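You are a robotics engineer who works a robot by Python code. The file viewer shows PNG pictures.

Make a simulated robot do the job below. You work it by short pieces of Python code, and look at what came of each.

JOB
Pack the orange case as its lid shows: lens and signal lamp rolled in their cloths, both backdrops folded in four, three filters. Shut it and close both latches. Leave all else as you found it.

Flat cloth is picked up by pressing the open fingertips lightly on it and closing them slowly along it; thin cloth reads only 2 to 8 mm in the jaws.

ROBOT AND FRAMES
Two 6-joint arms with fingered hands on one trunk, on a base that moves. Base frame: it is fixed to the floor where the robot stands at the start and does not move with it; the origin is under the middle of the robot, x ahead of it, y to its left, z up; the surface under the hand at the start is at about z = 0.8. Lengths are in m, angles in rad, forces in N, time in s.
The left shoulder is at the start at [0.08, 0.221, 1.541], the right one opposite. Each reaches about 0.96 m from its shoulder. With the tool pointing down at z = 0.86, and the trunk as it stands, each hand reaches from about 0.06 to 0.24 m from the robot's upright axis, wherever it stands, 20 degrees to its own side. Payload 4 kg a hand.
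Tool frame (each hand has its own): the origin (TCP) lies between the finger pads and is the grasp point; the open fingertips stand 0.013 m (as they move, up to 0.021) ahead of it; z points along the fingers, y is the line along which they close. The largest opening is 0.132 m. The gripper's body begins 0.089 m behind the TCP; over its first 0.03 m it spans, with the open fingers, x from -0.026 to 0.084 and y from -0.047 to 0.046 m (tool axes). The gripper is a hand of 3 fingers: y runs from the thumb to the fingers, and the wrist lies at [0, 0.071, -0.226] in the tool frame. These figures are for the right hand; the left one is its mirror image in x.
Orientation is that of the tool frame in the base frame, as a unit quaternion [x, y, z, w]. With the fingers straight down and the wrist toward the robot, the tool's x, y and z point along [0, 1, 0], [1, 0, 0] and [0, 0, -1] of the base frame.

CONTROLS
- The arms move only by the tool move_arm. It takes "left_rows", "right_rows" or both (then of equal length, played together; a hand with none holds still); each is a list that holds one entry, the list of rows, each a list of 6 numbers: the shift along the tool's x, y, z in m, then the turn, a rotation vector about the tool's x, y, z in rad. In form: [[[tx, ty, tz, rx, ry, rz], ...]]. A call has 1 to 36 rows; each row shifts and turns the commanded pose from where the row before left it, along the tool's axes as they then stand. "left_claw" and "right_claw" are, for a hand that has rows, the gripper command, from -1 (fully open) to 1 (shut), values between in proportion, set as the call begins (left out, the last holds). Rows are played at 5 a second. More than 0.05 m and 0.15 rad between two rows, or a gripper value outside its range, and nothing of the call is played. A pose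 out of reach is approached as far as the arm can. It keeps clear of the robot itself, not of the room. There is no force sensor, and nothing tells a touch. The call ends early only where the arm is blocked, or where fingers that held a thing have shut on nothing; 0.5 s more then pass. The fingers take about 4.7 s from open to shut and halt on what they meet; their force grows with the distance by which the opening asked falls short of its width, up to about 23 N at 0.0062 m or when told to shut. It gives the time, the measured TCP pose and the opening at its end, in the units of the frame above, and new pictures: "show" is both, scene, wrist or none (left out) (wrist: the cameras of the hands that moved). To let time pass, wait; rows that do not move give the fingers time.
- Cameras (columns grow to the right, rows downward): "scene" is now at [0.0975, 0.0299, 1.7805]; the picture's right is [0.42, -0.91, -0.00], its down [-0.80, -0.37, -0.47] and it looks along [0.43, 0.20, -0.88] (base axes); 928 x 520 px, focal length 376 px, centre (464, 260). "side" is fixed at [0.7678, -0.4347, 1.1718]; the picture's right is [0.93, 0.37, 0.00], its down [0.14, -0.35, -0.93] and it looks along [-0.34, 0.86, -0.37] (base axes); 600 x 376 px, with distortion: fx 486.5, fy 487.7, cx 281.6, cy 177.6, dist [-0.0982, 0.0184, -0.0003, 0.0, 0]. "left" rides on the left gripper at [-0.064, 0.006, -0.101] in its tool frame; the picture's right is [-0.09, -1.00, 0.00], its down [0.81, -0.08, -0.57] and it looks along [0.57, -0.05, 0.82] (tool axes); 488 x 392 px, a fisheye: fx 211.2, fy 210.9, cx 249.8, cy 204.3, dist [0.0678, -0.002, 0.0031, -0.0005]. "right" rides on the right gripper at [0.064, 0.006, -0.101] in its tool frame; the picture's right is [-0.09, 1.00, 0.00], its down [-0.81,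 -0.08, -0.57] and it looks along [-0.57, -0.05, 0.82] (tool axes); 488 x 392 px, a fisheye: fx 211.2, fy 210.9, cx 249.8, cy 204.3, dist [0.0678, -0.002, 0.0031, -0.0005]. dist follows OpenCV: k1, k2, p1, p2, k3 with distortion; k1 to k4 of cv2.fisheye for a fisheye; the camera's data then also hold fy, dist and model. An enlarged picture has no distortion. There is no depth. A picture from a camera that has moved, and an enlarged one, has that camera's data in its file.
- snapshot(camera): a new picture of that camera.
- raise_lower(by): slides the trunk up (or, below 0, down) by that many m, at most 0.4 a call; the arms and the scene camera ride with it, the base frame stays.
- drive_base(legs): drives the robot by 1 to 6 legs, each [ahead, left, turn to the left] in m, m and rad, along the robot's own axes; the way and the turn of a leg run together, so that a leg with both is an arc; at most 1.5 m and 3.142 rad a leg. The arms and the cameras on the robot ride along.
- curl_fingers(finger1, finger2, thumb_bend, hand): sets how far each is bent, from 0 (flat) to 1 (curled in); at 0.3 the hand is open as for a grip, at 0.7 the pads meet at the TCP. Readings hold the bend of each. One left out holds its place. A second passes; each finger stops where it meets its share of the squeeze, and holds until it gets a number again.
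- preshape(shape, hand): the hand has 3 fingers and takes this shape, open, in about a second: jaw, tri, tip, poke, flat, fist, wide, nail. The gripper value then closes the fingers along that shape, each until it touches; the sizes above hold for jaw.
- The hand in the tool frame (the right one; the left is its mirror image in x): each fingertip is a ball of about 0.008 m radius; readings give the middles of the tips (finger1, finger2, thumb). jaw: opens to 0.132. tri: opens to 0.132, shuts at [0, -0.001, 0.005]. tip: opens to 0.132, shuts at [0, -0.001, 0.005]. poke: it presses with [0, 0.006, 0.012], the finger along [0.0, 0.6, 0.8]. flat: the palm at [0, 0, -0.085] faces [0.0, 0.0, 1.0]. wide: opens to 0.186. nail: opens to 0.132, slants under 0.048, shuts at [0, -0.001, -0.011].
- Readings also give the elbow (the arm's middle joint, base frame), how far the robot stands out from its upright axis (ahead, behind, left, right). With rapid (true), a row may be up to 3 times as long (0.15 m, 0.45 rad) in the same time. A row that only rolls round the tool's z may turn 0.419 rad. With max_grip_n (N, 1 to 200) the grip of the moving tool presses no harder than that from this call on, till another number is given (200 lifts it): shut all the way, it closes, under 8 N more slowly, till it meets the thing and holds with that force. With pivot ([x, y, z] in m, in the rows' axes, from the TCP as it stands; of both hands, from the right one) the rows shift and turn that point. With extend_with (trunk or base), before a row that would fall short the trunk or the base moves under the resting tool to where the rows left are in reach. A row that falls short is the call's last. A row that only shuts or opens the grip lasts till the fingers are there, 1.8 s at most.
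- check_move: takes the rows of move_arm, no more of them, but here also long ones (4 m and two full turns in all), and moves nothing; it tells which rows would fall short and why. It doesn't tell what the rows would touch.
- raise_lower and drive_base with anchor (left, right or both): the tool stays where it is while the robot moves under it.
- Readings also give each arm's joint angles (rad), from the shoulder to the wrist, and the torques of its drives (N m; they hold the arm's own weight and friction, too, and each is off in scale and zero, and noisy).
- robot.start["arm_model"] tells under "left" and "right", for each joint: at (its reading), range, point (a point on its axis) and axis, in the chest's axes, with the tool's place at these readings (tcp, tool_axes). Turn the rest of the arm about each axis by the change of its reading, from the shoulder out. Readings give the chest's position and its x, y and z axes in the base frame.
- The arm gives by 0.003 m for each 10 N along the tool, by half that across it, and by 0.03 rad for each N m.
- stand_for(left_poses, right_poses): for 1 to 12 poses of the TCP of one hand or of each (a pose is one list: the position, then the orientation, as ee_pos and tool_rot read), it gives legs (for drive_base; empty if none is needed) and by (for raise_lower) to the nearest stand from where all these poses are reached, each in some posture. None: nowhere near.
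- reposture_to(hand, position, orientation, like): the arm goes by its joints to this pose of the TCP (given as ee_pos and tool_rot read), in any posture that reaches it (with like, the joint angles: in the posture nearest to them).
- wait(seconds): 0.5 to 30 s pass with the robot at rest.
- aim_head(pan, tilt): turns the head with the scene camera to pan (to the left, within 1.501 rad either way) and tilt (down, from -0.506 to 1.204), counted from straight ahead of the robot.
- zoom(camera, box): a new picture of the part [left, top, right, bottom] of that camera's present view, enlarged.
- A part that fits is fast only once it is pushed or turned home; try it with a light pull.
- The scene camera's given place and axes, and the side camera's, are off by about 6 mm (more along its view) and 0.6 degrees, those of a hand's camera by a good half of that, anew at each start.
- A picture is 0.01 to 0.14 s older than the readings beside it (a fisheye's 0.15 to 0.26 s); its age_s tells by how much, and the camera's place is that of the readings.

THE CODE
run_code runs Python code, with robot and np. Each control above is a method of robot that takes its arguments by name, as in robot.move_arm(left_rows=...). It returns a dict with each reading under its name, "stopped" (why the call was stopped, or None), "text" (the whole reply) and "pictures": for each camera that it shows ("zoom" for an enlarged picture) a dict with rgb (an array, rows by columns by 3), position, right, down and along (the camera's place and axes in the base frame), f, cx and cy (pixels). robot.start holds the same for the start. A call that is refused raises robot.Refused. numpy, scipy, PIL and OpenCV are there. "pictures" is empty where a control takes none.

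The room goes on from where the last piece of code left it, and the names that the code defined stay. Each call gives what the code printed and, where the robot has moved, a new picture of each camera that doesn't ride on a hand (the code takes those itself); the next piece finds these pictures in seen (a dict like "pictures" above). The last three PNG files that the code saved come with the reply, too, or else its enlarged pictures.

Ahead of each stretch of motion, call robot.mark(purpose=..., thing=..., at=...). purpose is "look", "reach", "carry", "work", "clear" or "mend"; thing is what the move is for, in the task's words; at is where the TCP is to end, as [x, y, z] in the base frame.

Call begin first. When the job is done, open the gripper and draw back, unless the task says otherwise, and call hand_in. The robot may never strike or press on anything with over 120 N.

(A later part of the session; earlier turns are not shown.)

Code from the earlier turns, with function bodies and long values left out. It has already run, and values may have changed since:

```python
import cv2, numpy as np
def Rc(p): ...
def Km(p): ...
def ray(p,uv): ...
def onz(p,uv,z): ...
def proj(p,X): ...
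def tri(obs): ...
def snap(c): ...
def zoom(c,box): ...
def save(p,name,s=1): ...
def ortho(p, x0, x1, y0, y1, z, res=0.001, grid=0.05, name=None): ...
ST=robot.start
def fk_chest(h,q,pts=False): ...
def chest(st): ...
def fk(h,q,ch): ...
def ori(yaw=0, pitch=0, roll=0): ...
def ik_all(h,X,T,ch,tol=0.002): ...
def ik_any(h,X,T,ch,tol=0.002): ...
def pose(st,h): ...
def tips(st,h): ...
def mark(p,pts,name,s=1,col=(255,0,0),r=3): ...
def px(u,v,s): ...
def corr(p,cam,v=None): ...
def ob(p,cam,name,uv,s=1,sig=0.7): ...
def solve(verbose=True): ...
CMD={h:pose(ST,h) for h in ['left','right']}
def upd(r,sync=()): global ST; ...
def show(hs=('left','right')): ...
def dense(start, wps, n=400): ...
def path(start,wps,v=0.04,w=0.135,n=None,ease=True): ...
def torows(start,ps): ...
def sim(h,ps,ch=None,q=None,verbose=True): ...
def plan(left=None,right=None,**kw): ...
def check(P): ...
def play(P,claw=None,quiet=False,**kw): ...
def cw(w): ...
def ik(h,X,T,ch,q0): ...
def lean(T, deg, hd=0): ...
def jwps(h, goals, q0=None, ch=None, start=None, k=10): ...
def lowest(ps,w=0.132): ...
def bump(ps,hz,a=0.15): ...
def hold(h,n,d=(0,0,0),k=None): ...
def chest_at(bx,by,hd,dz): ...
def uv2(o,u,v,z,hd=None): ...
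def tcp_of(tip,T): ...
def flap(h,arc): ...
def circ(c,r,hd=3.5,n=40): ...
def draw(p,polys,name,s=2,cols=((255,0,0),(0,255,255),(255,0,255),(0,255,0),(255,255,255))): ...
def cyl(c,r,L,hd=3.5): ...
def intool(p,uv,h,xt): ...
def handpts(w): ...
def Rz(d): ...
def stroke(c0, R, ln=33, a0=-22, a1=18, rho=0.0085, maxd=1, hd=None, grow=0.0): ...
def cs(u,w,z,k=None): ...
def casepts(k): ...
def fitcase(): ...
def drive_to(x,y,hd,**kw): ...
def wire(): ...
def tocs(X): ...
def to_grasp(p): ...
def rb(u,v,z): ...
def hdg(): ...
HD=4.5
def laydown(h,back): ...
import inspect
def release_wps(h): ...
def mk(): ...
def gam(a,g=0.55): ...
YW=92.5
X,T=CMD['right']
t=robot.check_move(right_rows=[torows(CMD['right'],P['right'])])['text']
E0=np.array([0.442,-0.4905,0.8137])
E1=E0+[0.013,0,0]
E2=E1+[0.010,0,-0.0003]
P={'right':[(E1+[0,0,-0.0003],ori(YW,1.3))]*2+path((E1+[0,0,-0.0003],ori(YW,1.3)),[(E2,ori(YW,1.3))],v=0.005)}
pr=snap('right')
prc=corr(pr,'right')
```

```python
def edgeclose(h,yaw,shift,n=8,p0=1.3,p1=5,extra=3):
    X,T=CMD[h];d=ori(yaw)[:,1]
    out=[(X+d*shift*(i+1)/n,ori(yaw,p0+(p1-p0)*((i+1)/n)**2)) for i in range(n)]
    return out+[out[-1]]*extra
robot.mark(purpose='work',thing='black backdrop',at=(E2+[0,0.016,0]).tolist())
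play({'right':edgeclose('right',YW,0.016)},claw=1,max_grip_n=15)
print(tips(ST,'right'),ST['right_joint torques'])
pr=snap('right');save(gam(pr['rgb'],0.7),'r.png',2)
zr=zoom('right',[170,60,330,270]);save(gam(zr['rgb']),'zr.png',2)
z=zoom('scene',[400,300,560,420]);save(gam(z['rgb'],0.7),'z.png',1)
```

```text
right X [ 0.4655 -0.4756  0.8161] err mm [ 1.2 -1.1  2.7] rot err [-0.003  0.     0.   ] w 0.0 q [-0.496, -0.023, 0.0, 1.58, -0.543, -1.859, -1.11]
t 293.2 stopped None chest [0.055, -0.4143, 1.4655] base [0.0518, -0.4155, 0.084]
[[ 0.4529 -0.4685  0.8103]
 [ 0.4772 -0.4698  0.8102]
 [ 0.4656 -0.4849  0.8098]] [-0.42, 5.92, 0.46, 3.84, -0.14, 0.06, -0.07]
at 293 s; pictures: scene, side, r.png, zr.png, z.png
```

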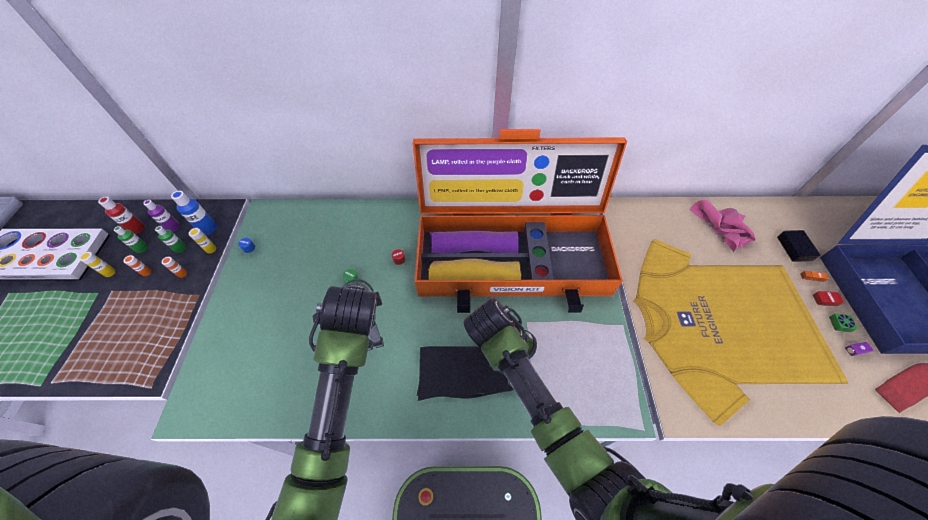

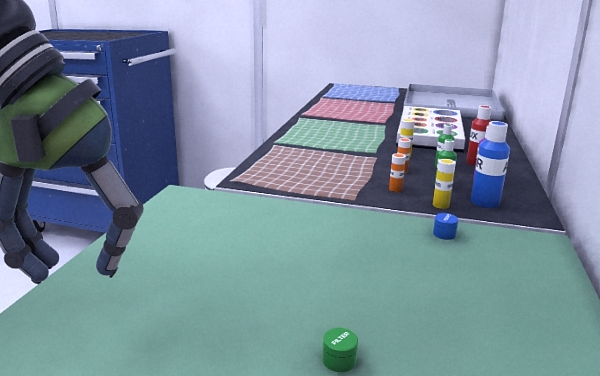

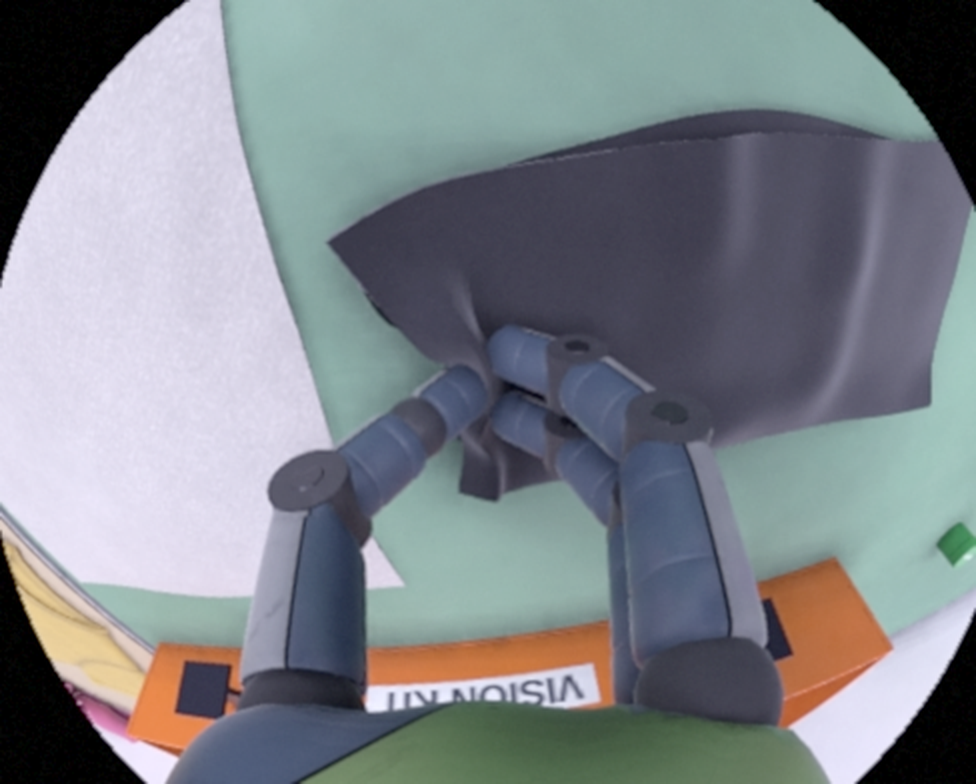

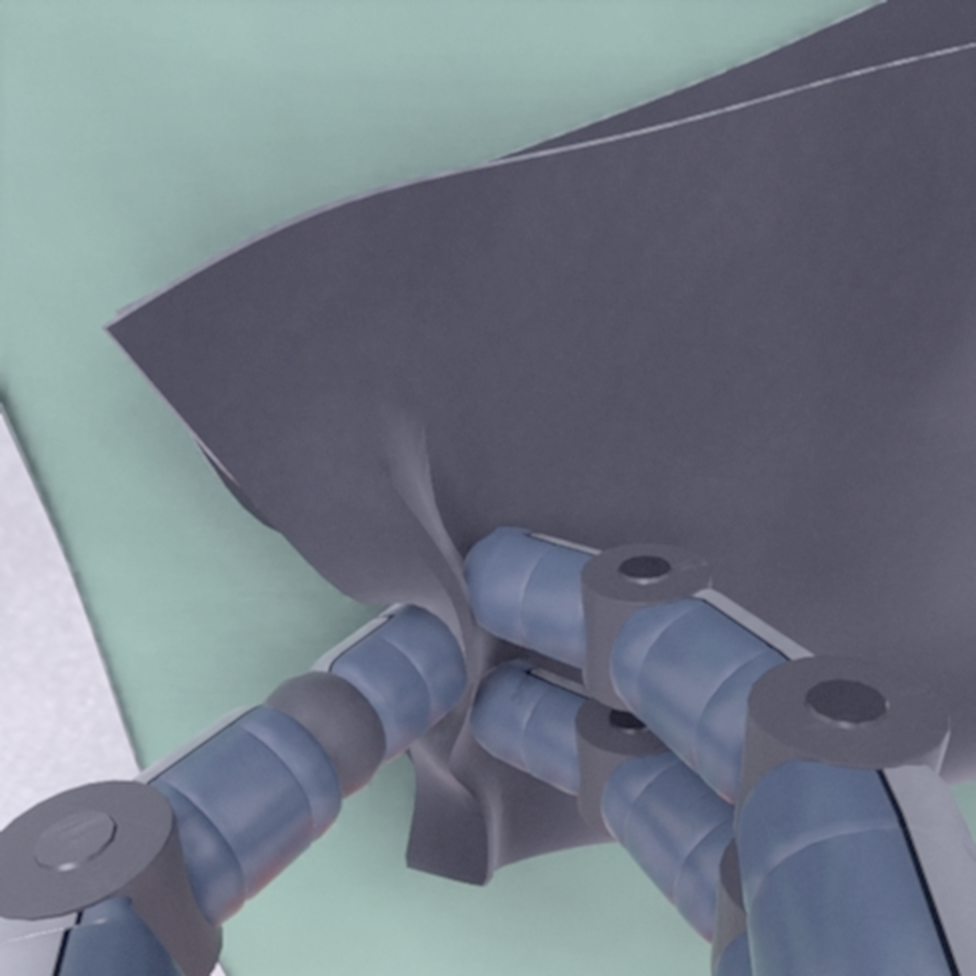

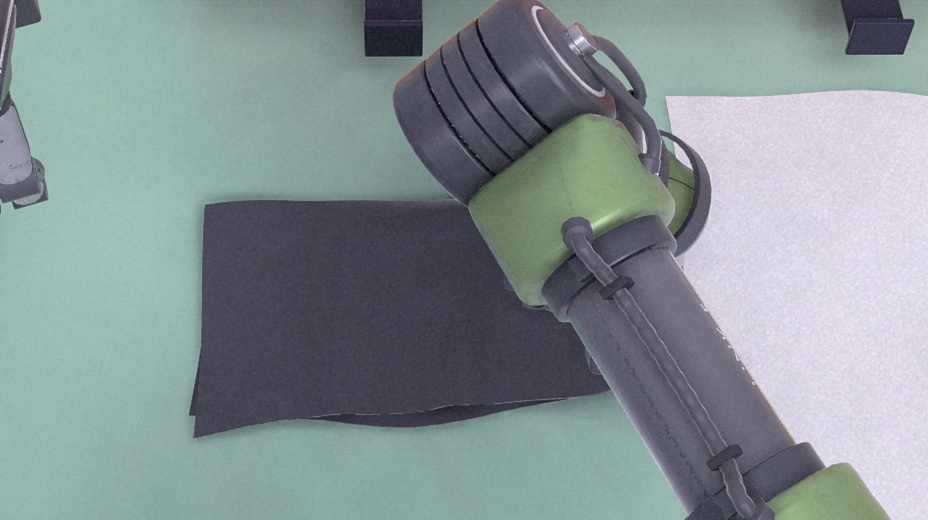

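```python
X,T=CMD['right']
wps=[(np.array([0.465,-0.468,0.85]),ori(93,10)),(np.array([0.465,-0.445,0.905]),ori(103,18)),(np.array([0.467,-0.42,0.98]),ori(130,16)),(np.array([0.48,-0.405,1.06]),ori(162,5)),(np.array([0.51,-0.41,1.14]),lean(ori(184.8),8,HD))]
P=plan(right=wps,v=0.025,w=0.11)
q=np.array(ST['right_joint angles'])
for x,t in P['right']:
    q,e=ik('right',x,t,chest(ST),q);print(x.round(3),round(e,4),q.round(2))
t=robot.check_move(right_rows=[torows(CMD['right'],P['right'])])['text'];print(t[:300])
```

```text
[ 0.465 -0.473  0.826] 0.0 [-0.48 -0.02  0.    1.61 -0.52 -1.86 -1.13]
[ 0.465 -0.468  0.85 ] 0.0 [-0.46 -0.04  0.    1.7  -0.48 -1.89 -1.18]
[ 0.465 -0.46   0.873] 0.0 [-0.45 -0.04  0.    1.78 -0.45 -1.91 -1.27]
[ 0.465 -0.449  0.895] 0.0 [-0.44 -0.04  0.    1.84 -0.41 -1.92 -1.35]
[ 0.465 -0.441  0.916] 0.0 [-0.45 -0.02  0.    1.89 -0.4  -1.93 -1.46]
[ 0.465 -0.434  0.935] 0.0 [-0.47 -0.    0.    1.92 -0.42 -1.95 -1.56]
[ 0.466 -0.428  0.951] 0.0 [-0.49  0.02  0.    1.95 -0.44 -1.96 -1.67]
[ 0.466 -0.423  0.967] 0.0 [-0.5   0.04  0.    1.97 -0.45 -1.96 -1.78]
[ 0.467 -0.419  0.983] 0.0 [-0.52  0.06  0.    2.   -0.46 -1.96 -1.88]
[ 0.468 -0.415  0.998] 0.0 [-0.54  0.07  0.    2.03 -0.49 -1.95 -1.98]
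[ 0.47  -0.412  1.012] 0.0 [-0.57  0.08  0.    2.05 -0.51 -1.94 -2.07]
[ 0.473 -0.409  1.026] 0.0 [-0.59  0.1   0.    2.08 -0.52 -1.92 -2.17]
[ 0.476 -0.406  1.04 ] 0.0 [-0.6   0.11  0.    2.11 -0.53 -1.9  -2.26]
[ 0.479 -0.405  1.056] 0.0 [-0.62  0.12  0.    2.14 -0.54 -1.88 -2.36]
[ 0.483 -0.405  1.072] 0.0 [-0.62  0.13  0.    2.18 -0.54 -1.85 -2.46]
[ 0.489 -0.406  1.091] 0.0 [-0.63  0.13  0.    2.23 -0.52 -1.82 -2.55]
[ 0.497 -0.407  1.11 ] 0.0 [-0.62  0.14  0.    2.27 -0.5  -1.78 -2.64]
[ 0.505 -0.409  1.13 ] 0.0 [-0.61  0.16  0.    2.31 -0.46 -1.75 -2.74]
[ 0.51 -0.41  1.14] 0.0 [-0.6   0.17  0.    2.33 -0.44 -1.74 -2.79]
every row is in reach
right fingertips at the last pose, as now bent (base frame): [[0.505, -0.424, 1.134], [0.505, -0.4, 1.134], [0.519, -0.411, 1.137]]
at 293 s; pictures: scene, side
```

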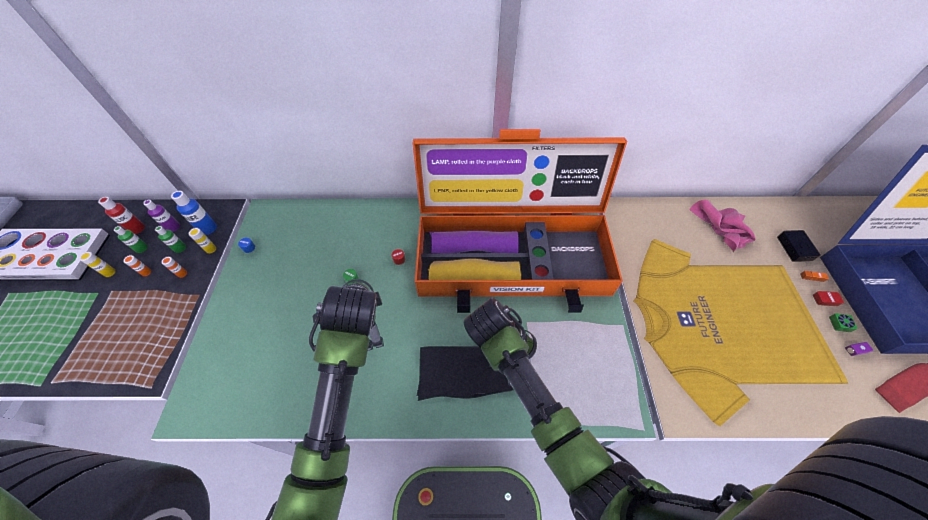

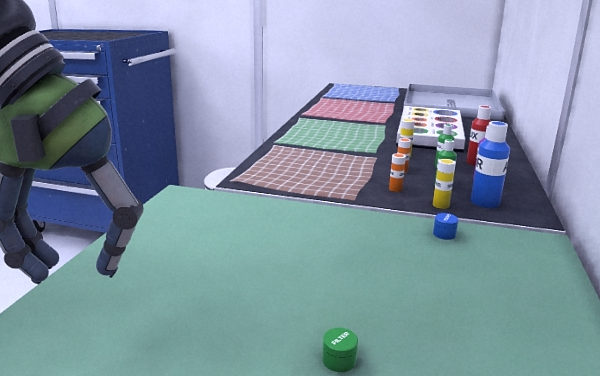

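```python
robot.mark(purpose='carry',thing='black backdrop',at=[0.51,-0.41,1.14])
PL=P['right']
play({'right':PL[:4]})
pr=snap('right');save(gam(pr['rgb'],0.7),'r.png',2)
pl=snap('left');save(gam(pl['rgb'],0.7),'l.png',2)
z=zoom('scene',[400,300,560,420]);save(gam(z['rgb'],0.7),'z.png',1)
```

```text
right X [ 0.4658 -0.451   0.8955] err mm [ 0.8 -1.7  0.5] rot err [-0.002 -0.003  0.002] w 0.0 q [-0.443, -0.052, 0.0, 1.861, -0.419, -1.92, -1.356]
t 294.6 stopped None chest [0.0557, -0.4142, 1.4655] base [0.0518, -0.4156, 0.084]
at 295 s; pictures: scene, side, r.png, l.png, z.png
```

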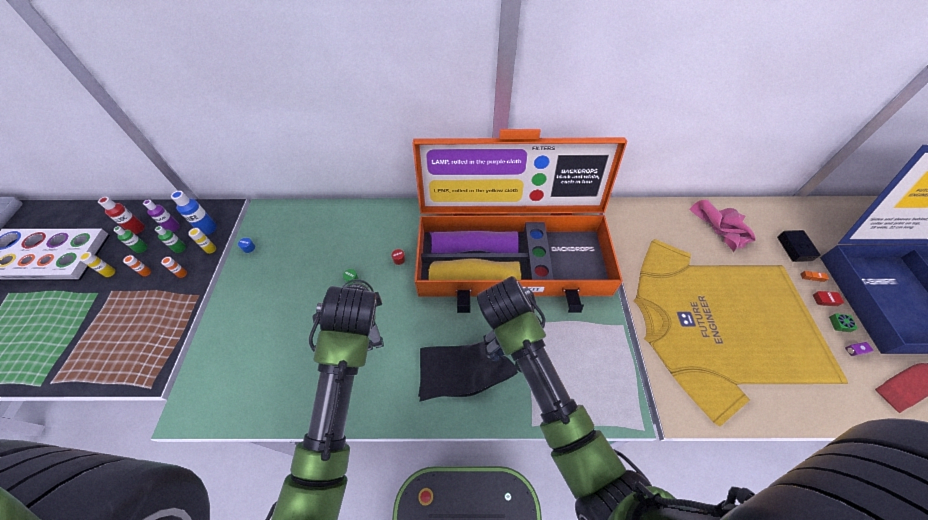

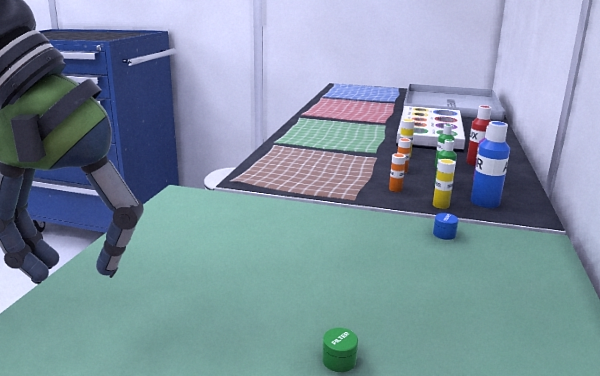

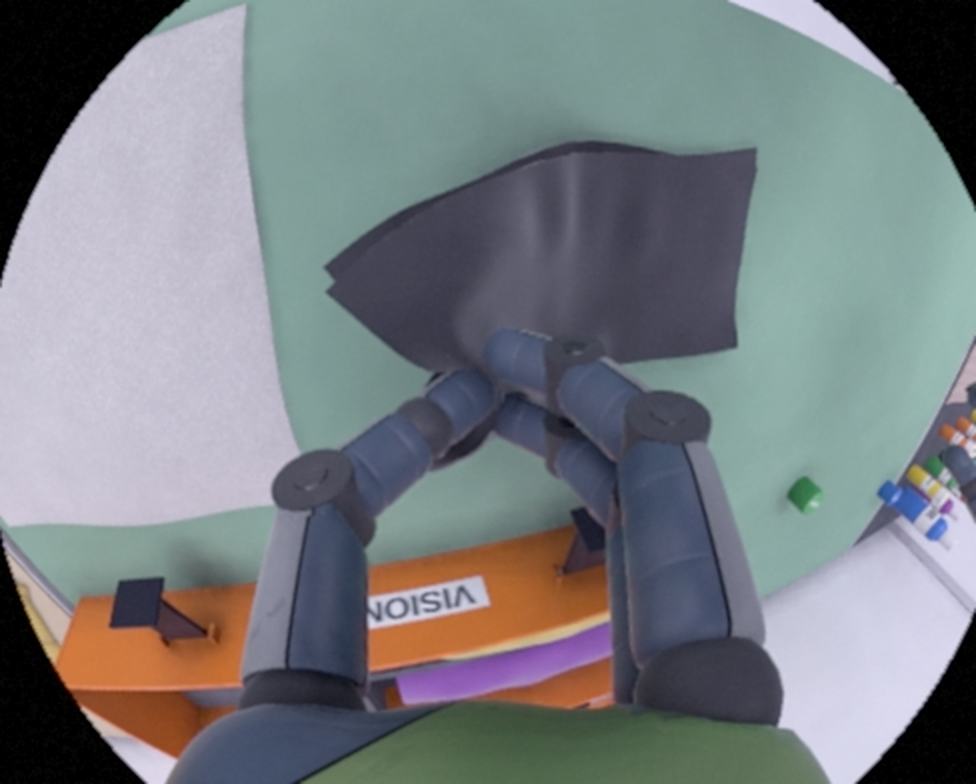

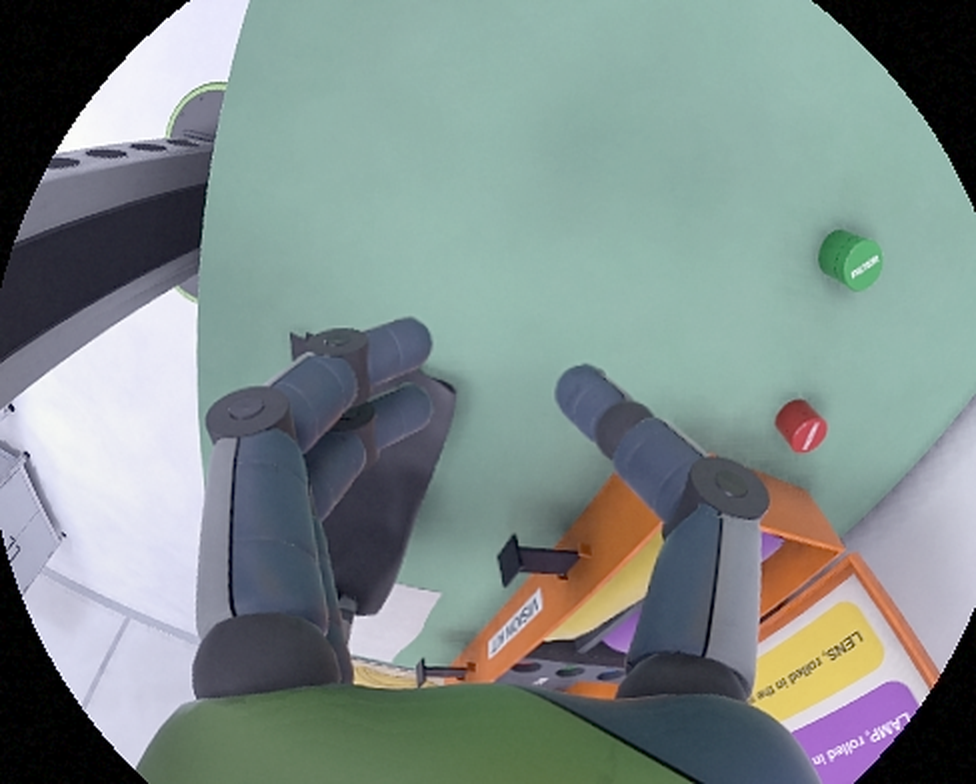

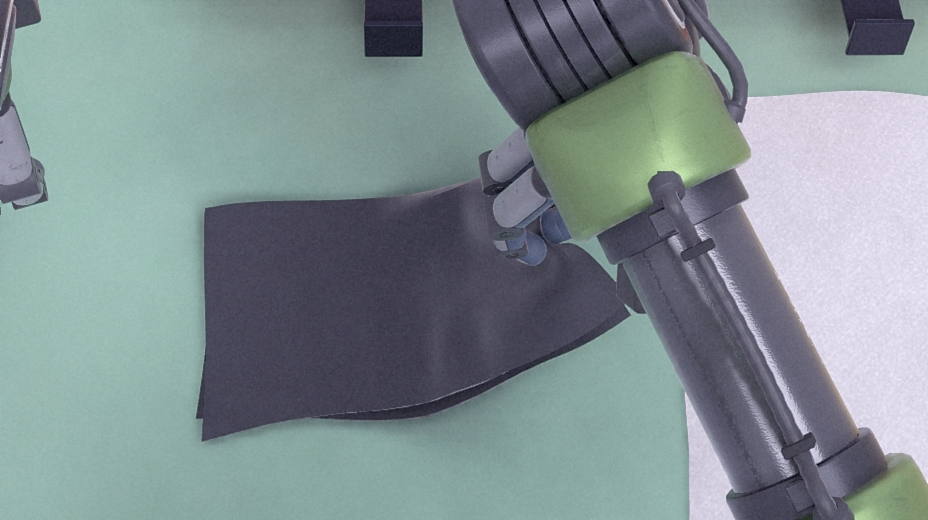

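```python
play({'right':PL[4:]})
pr=snap('right');save(gam(pr['rgb'],0.7),'r.png',2)
pl=snap('left');save(gam(pl['rgb'],0.7),'l.png',2)
z=zoom('scene',[380,240,580,420]);save(gam(z['rgb'],0.7),'z.png',1)
```

```text
right X [ 0.5102 -0.4109  1.141 ] err mm [ 0.2 -0.9  1. ] rot err [-0.001 -0.003 -0.002] w 0.0 q [-0.6, 0.157, 0.0, 2.353, -0.445, -1.747, -2.794]
t 298.3 stopped None chest [0.0556, -0.414, 1.4655] base [0.0518, -0.4156, 0.084]
at 299 s; pictures: scene, side, r.png, l.png, z.png
```

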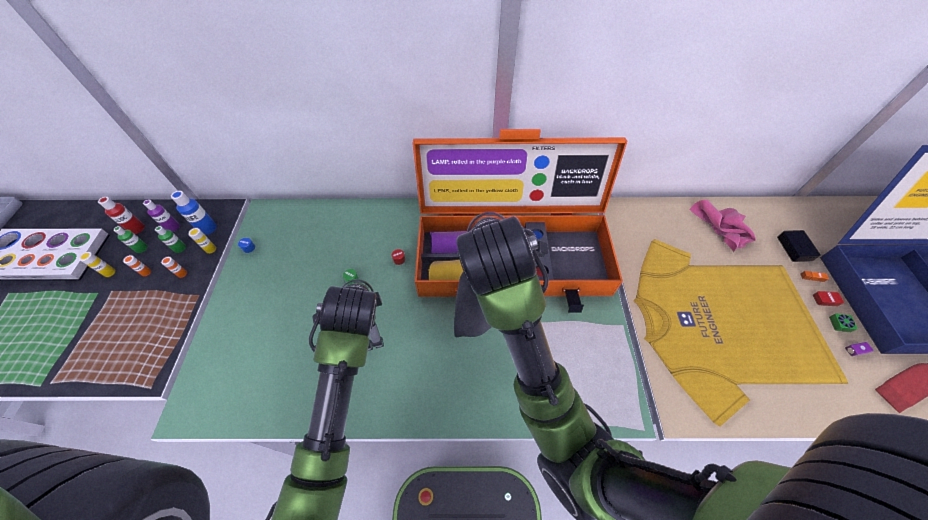

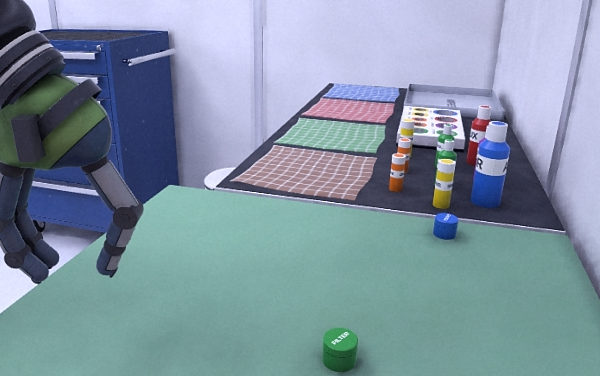

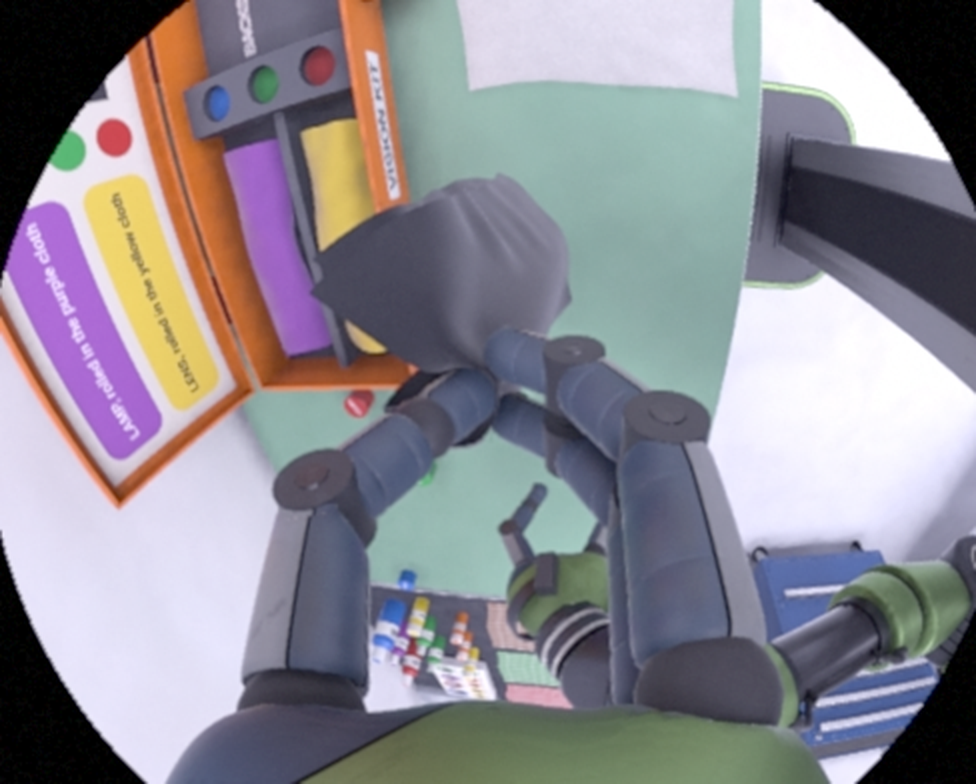

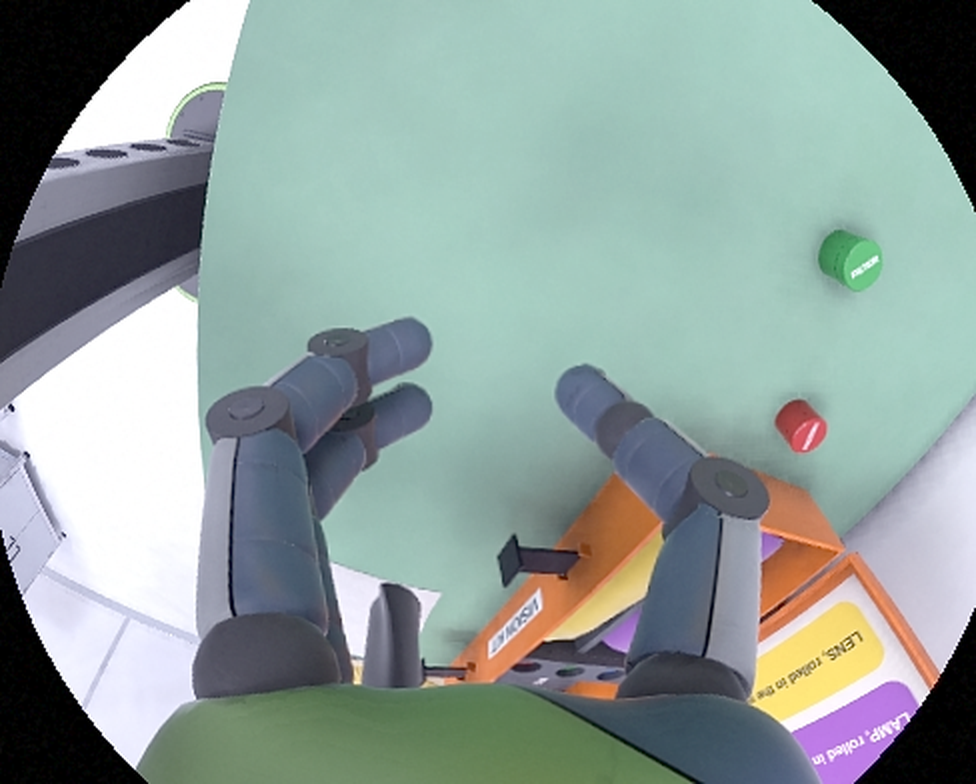

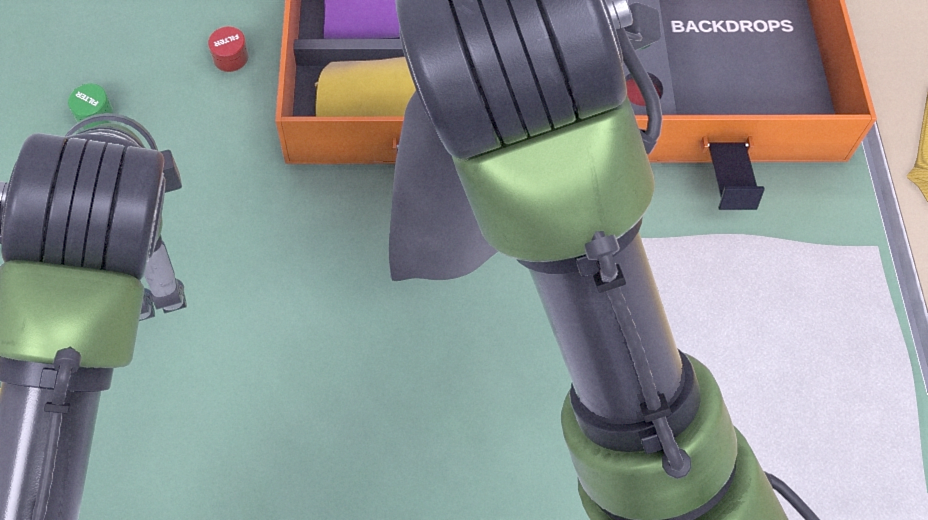

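```python
zl=zoom('left',[160,270,240,350]);save(gam(zl['rgb'],0.7),'zl.png',1.6)
zr=zoom('right',[150,70,310,230]);save(gam(zr['rgb'],0.7),'zr.png',2)
zc=corr(z,'scene');prc=corr(pr,'right');plc=corr(pl,'left')
print(tri([(zc,(392,279)),(prc,px(570,297,2))]))
print(tri([(zc,(392,279)),(plc,px(385,583,2))]))
print(tri([(prc,px(501,174,2)),(plc,px(420,603,2))]))
sd=snap('side');print(sd.keys())
```

```text
(array([ 0.4852, -0.3544,  0.9091]), [0.0031, 0.0031])
(array([ 0.4865, -0.3523,  0.9144]), [0.0013, 0.0013])
(array([ 0.5433, -0.4519,  0.866 ]), [0.0032, 0.0032])
dict_keys(['position', 'right', 'down', 'along', 'f', 'cx', 'cy', 'fy', 'dist', 'model', 'age_s', 'rgb'])
at 299 s; pictures: zl.png, zr.png
```

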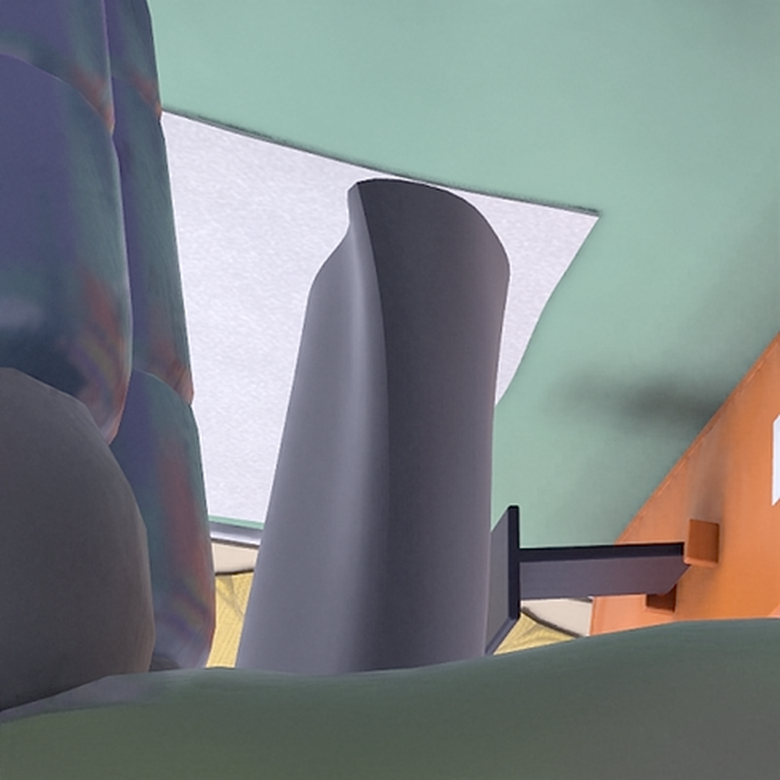

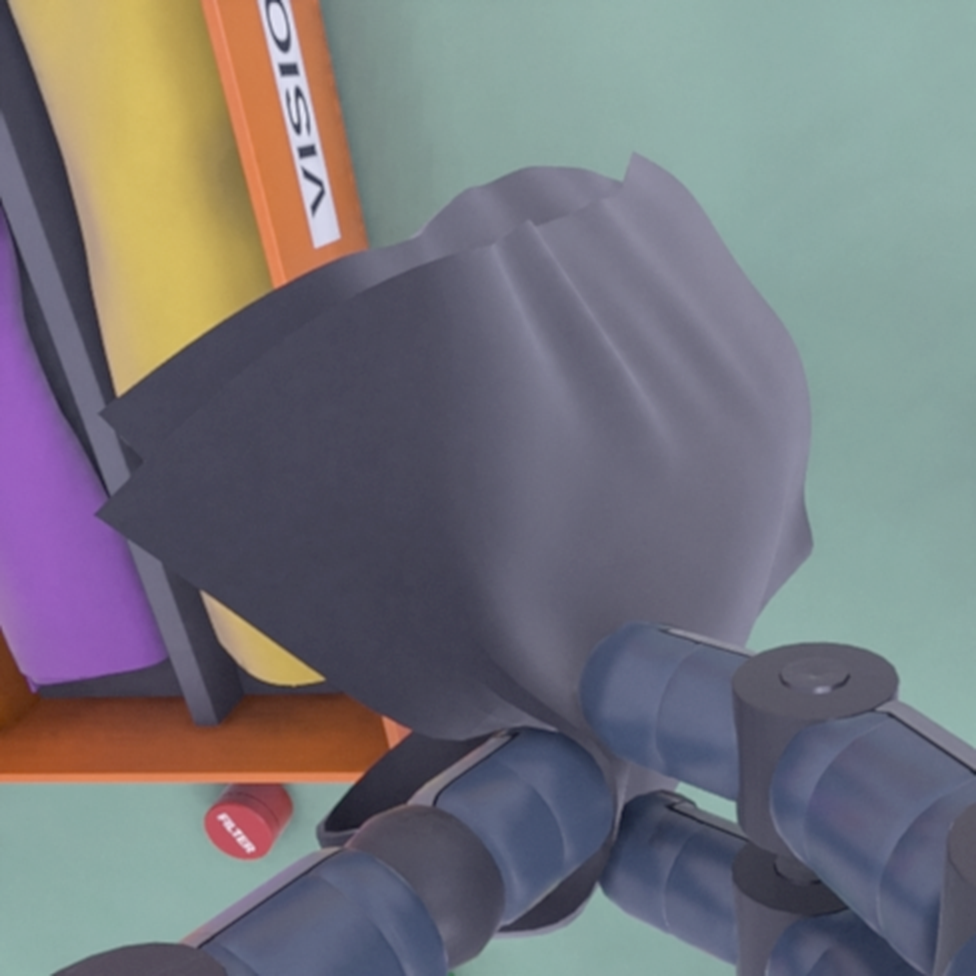

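```python
print(onz(prc,px(501,174,2),0.91),onz(prc,px(501,174,2),0.90))
TC=ori(184.88)
def cp(u,z,ln,w=0.443): return (cs(u,w,z),lean(TC,ln,4.88))
UL=[cp(0.0,1.14,8),cp(0.045,1.11,8),cp(0.05,1.045,8),cp(0.12,1.0,10),cp(0.187,0.96,12),cp(0.19,0.92,12),cp(0.13,0.885,15),cp(0.08,0.835,15)]
for B in [(0.075,-0.68),(0.075,-0.66)]:
  for dz in (-0.075,-0.12):
    ch=chest_at(B[0],B[1],4.8,dz);q=np.array(ST['right_joint angles']);print(B,dz)
    for x,t in UL:
        q,e=ik('right',x,t,ch,q);print('  ',tocs(x).round(3),round(e,4),q.round(2))
print(ST['stands out'])
```

```text
[ 0.54   -0.4548  0.91  ] [ 0.5415 -0.454   0.9   ]
(0.075, -0.68) -0.075
   [0.    0.443 1.14 ] 0.0 [-0.4   0.42  0.    1.93 -0.29 -1.56 -2.86]
   [0.045 0.443 1.11 ] 0.0 [-0.37  0.46  0.    1.75 -0.27 -1.42 -2.85]
   [0.05  0.443 1.045] 0.0 [-0.36  0.4   0.    1.64 -0.28 -1.25 -2.8 ]
   [0.12  0.443 1.   ] 0.0 [-0.32  0.52  0.    1.3  -0.29 -1.   -2.77]
   [0.187 0.443 0.96 ] 0.0 [-0.29  0.72  0.    0.82 -0.36 -0.69 -2.68]
   [0.19  0.443 0.92 ] 0.0 [-0.29  0.79  0.    0.58 -0.46 -0.53 -2.56]
   [0.13  0.443 0.885] 0.0 [-0.33  0.51  0.    0.95 -0.49 -0.59 -2.53]
   [0.08  0.443 0.835] 0.0 [-0.36  0.39  0.    1.   -0.59 -0.54 -2.41]
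(0.075, -0.68) -0.12
   [0.    0.443 1.14 ] 0.0 [-0.4   0.5   0.    1.97 -0.29 -1.67 -2.89]
   [0.045 0.443 1.11 ] 0.0 [-0.37  0.53  0.    1.79 -0.27 -1.52 -2.88]
   [0.05  0.443 1.045] 0.0 [-0.36  0.45  0.    1.71 -0.27 -1.36 -2.84]
   [0.12  0.443 1.   ] 0.0 [-0.32  0.55  0.    1.39 -0.27 -1.11 -2.81]
   [0.187 0.443 0.96 ] 0.0 [-0.29  0.71  0.    0.97 -0.31 -0.83 -2.74]
   [0.19  0.443 0.92 ] 0.0 [-0.29  0.74  0.    0.82 -0.36 -0.7  -2.68]
   [0.13  0.443 0.885] 0.0 [-0.33  0.49  0.    1.12 -0.41 -0.72 -2.63]
   [0.08  0.443 0.835] 0.0 [-0.36  0.35  0.    1.18 -0.48 -0.67 -2.54]
(0.075, -0.66) -0.075
   [0.    0.443 1.14 ] 0.0 [-0.36  0.4   0.    1.97 -0.26 -1.56 -2.89]
   [0.045 0.443 1.11 ] 0.0 [-0.33  0.44  0.    1.78 -0.24 -1.42 -2.88]
   [0.05  0.443 1.045] 0.0 [-0.33  0.38  0.    1.68 -0.25 -1.26 -2.84]
   [0.12  0.443 1.   ] 0.0 [-0.29  0.5   0.    1.33 -0.26 -1.   -2.81]
   [0.187 0.443 0.96 ] 0.0 [-0.26  0.69  0.    0.88 -0.32 -0.71 -2.73]
   [0.19  0.443 0.92 ] 0.0 [-0.26  0.75  0.    0.66 -0.39 -0.56 -2.64]
   [0.13  0.443 0.885] 0.0 [-0.29  0.49  0.    0.99 -0.44 -0.59 -2.6 ]
   [0.08  0.443 0.835] 0.0 [-0.32  0.36  0.    1.04 -0.54 -0.53 -2.48]
(0.075, -0.66) -0.12
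   [0.    0.443 1.14 ] 0.0 [-0.36  0.48  0.    2.   -0.27 -1.67 -2.92]
   [0.045 0.443 1.11 ] 0.0 [-0.33  0.51  0.    1.82 -0.24 -1.53 -2.91]
   [0.05  0.443 1.045] 0.0 [-0.33  0.43  0.    1.74 -0.24 -1.37 -2.87]
   [0.12  0.443 1.   ] 0.0 [-0.29  0.53  0.    1.42 -0.25 -1.11 -2.84]
   [0.187 0.443 0.96 ] 0.0 [-0.26  0.69  0.    1.02 -0.28 -0.84 -2.79]
   [0.19  0.443 0.92 ] 0.0 [-0.26  0.7   0.    0.87 -0.31 -0.71 -2.74]
   [0.13  0.443 0.885] 0.0 [-0.29  0.47  0.    1.16 -0.37 -0.72 -2.69]
   [0.08  0.443 0.835] 0.0 [-0.32  0.33  0.    1.22 -0.43 -0.66 -2.6 ]
[0.51, 0.29, 0.3, 0.32]
at 299 s; pictures: none, as the robot has not moved
```

```python
robot.mark(purpose='carry',thing='black backdrop',at=[0.533,-0.67,1.14])
drive_to(0.075,-0.675,4.8)
p=snap('scene');save(p,'s.png',1.5)
pr=snap('right');save(gam(pr['rgb'],0.7),'r.png',2)
pl=snap('left');save(gam(pl['rgb'],0.7),'l.png',2)
```

```text
left X [ 0.4962 -0.4307  0.9505] err mm [0. 0. 0.] rot err [0. 0. 0.] w 0.0376 q [-0.133, -0.211, 0.0, 2.145, -0.286, -1.29, -2.721]
right X [ 0.5333 -0.6674  1.1409] err mm [0. 0. 0.] rot err [0. 0. 0.] w 0.0 q [-0.6, 0.159, 0.0, 2.353, -0.445, -1.747, -2.794]
t 301.8 stopped None chest [0.0788, -0.6707, 1.4655] base [0.0755, -0.6708, 0.086]
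at 303 s; pictures: scene, side, s.png, r.png, l.png
```

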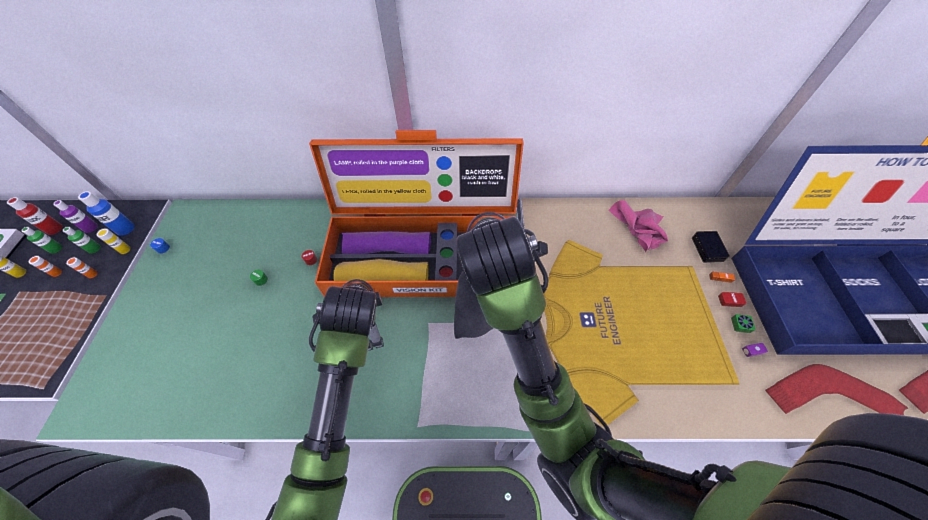

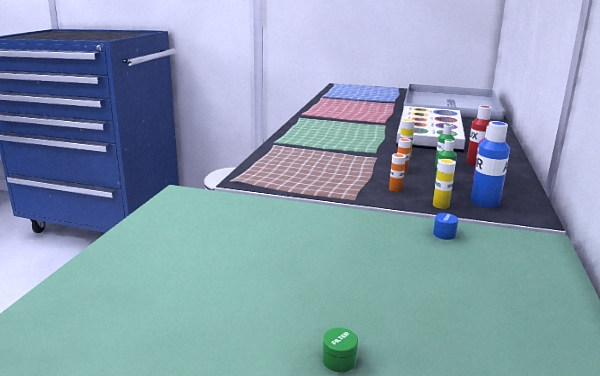

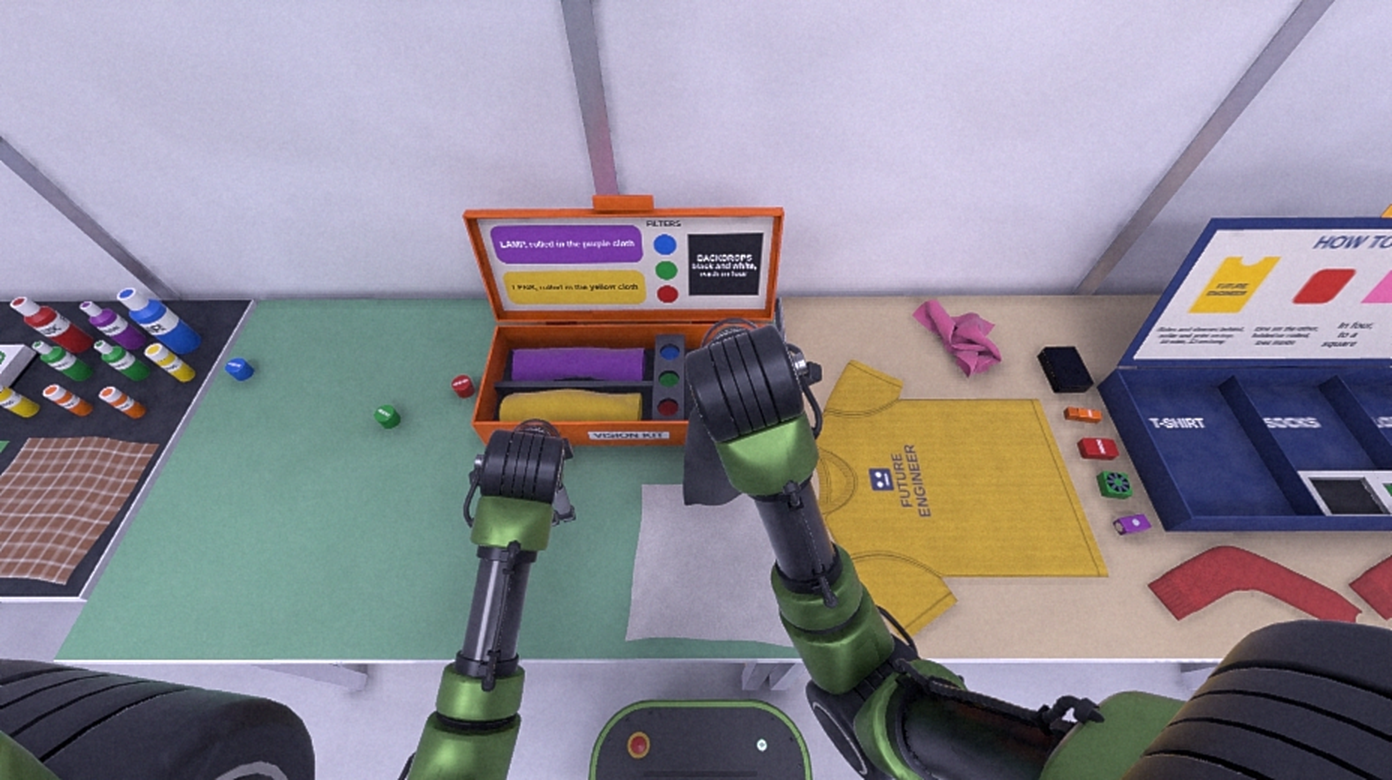

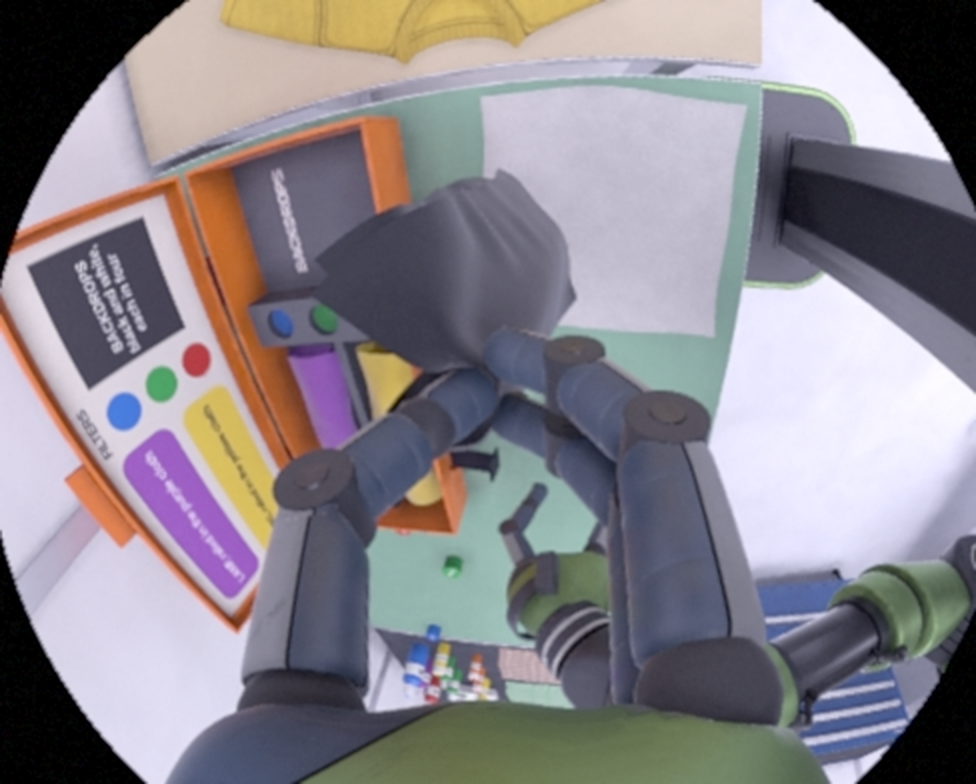

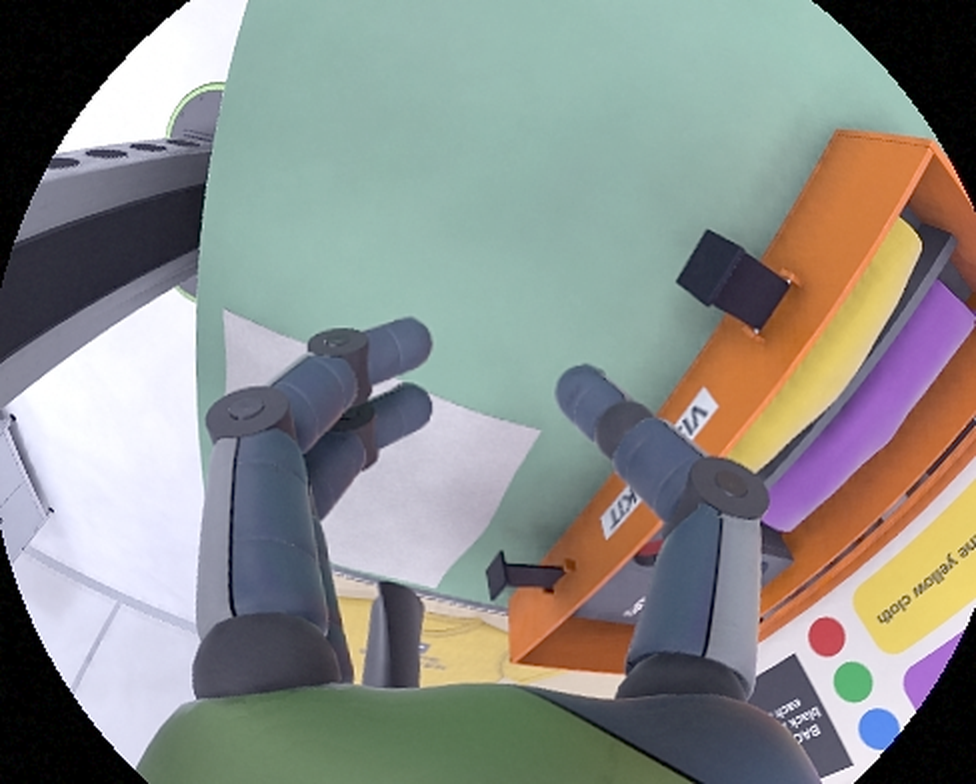

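```python
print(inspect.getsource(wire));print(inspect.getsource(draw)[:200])
pc=corr(p,'scene');prc=corr(pr,'right');plc=corr(pl,'left')
draw(prc,wire(),'r.png',2.5);draw(plc,wire(),'l.png',2.5)
z=zoom('scene',[300,120,560,320]);draw(corr(z,'scene'),wire(),'z.png',1.5)
```

```text
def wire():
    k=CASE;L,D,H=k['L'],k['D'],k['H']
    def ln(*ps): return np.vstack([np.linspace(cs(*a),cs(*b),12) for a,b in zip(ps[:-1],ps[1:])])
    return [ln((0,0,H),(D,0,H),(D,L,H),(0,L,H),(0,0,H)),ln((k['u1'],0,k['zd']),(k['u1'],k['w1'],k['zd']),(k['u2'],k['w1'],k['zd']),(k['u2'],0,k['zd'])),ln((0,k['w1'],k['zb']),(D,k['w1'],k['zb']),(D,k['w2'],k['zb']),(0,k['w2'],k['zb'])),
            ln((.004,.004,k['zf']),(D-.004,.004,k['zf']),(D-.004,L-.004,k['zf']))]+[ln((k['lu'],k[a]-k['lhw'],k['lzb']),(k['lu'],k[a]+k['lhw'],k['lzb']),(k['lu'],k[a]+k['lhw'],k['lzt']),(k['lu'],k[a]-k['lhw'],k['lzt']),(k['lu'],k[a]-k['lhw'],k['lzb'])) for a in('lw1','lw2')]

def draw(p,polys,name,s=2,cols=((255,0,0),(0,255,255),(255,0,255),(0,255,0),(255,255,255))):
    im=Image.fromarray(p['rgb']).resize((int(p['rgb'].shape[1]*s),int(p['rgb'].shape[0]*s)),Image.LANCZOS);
at 304 s; pictures: r.png, l.png, z.png
```

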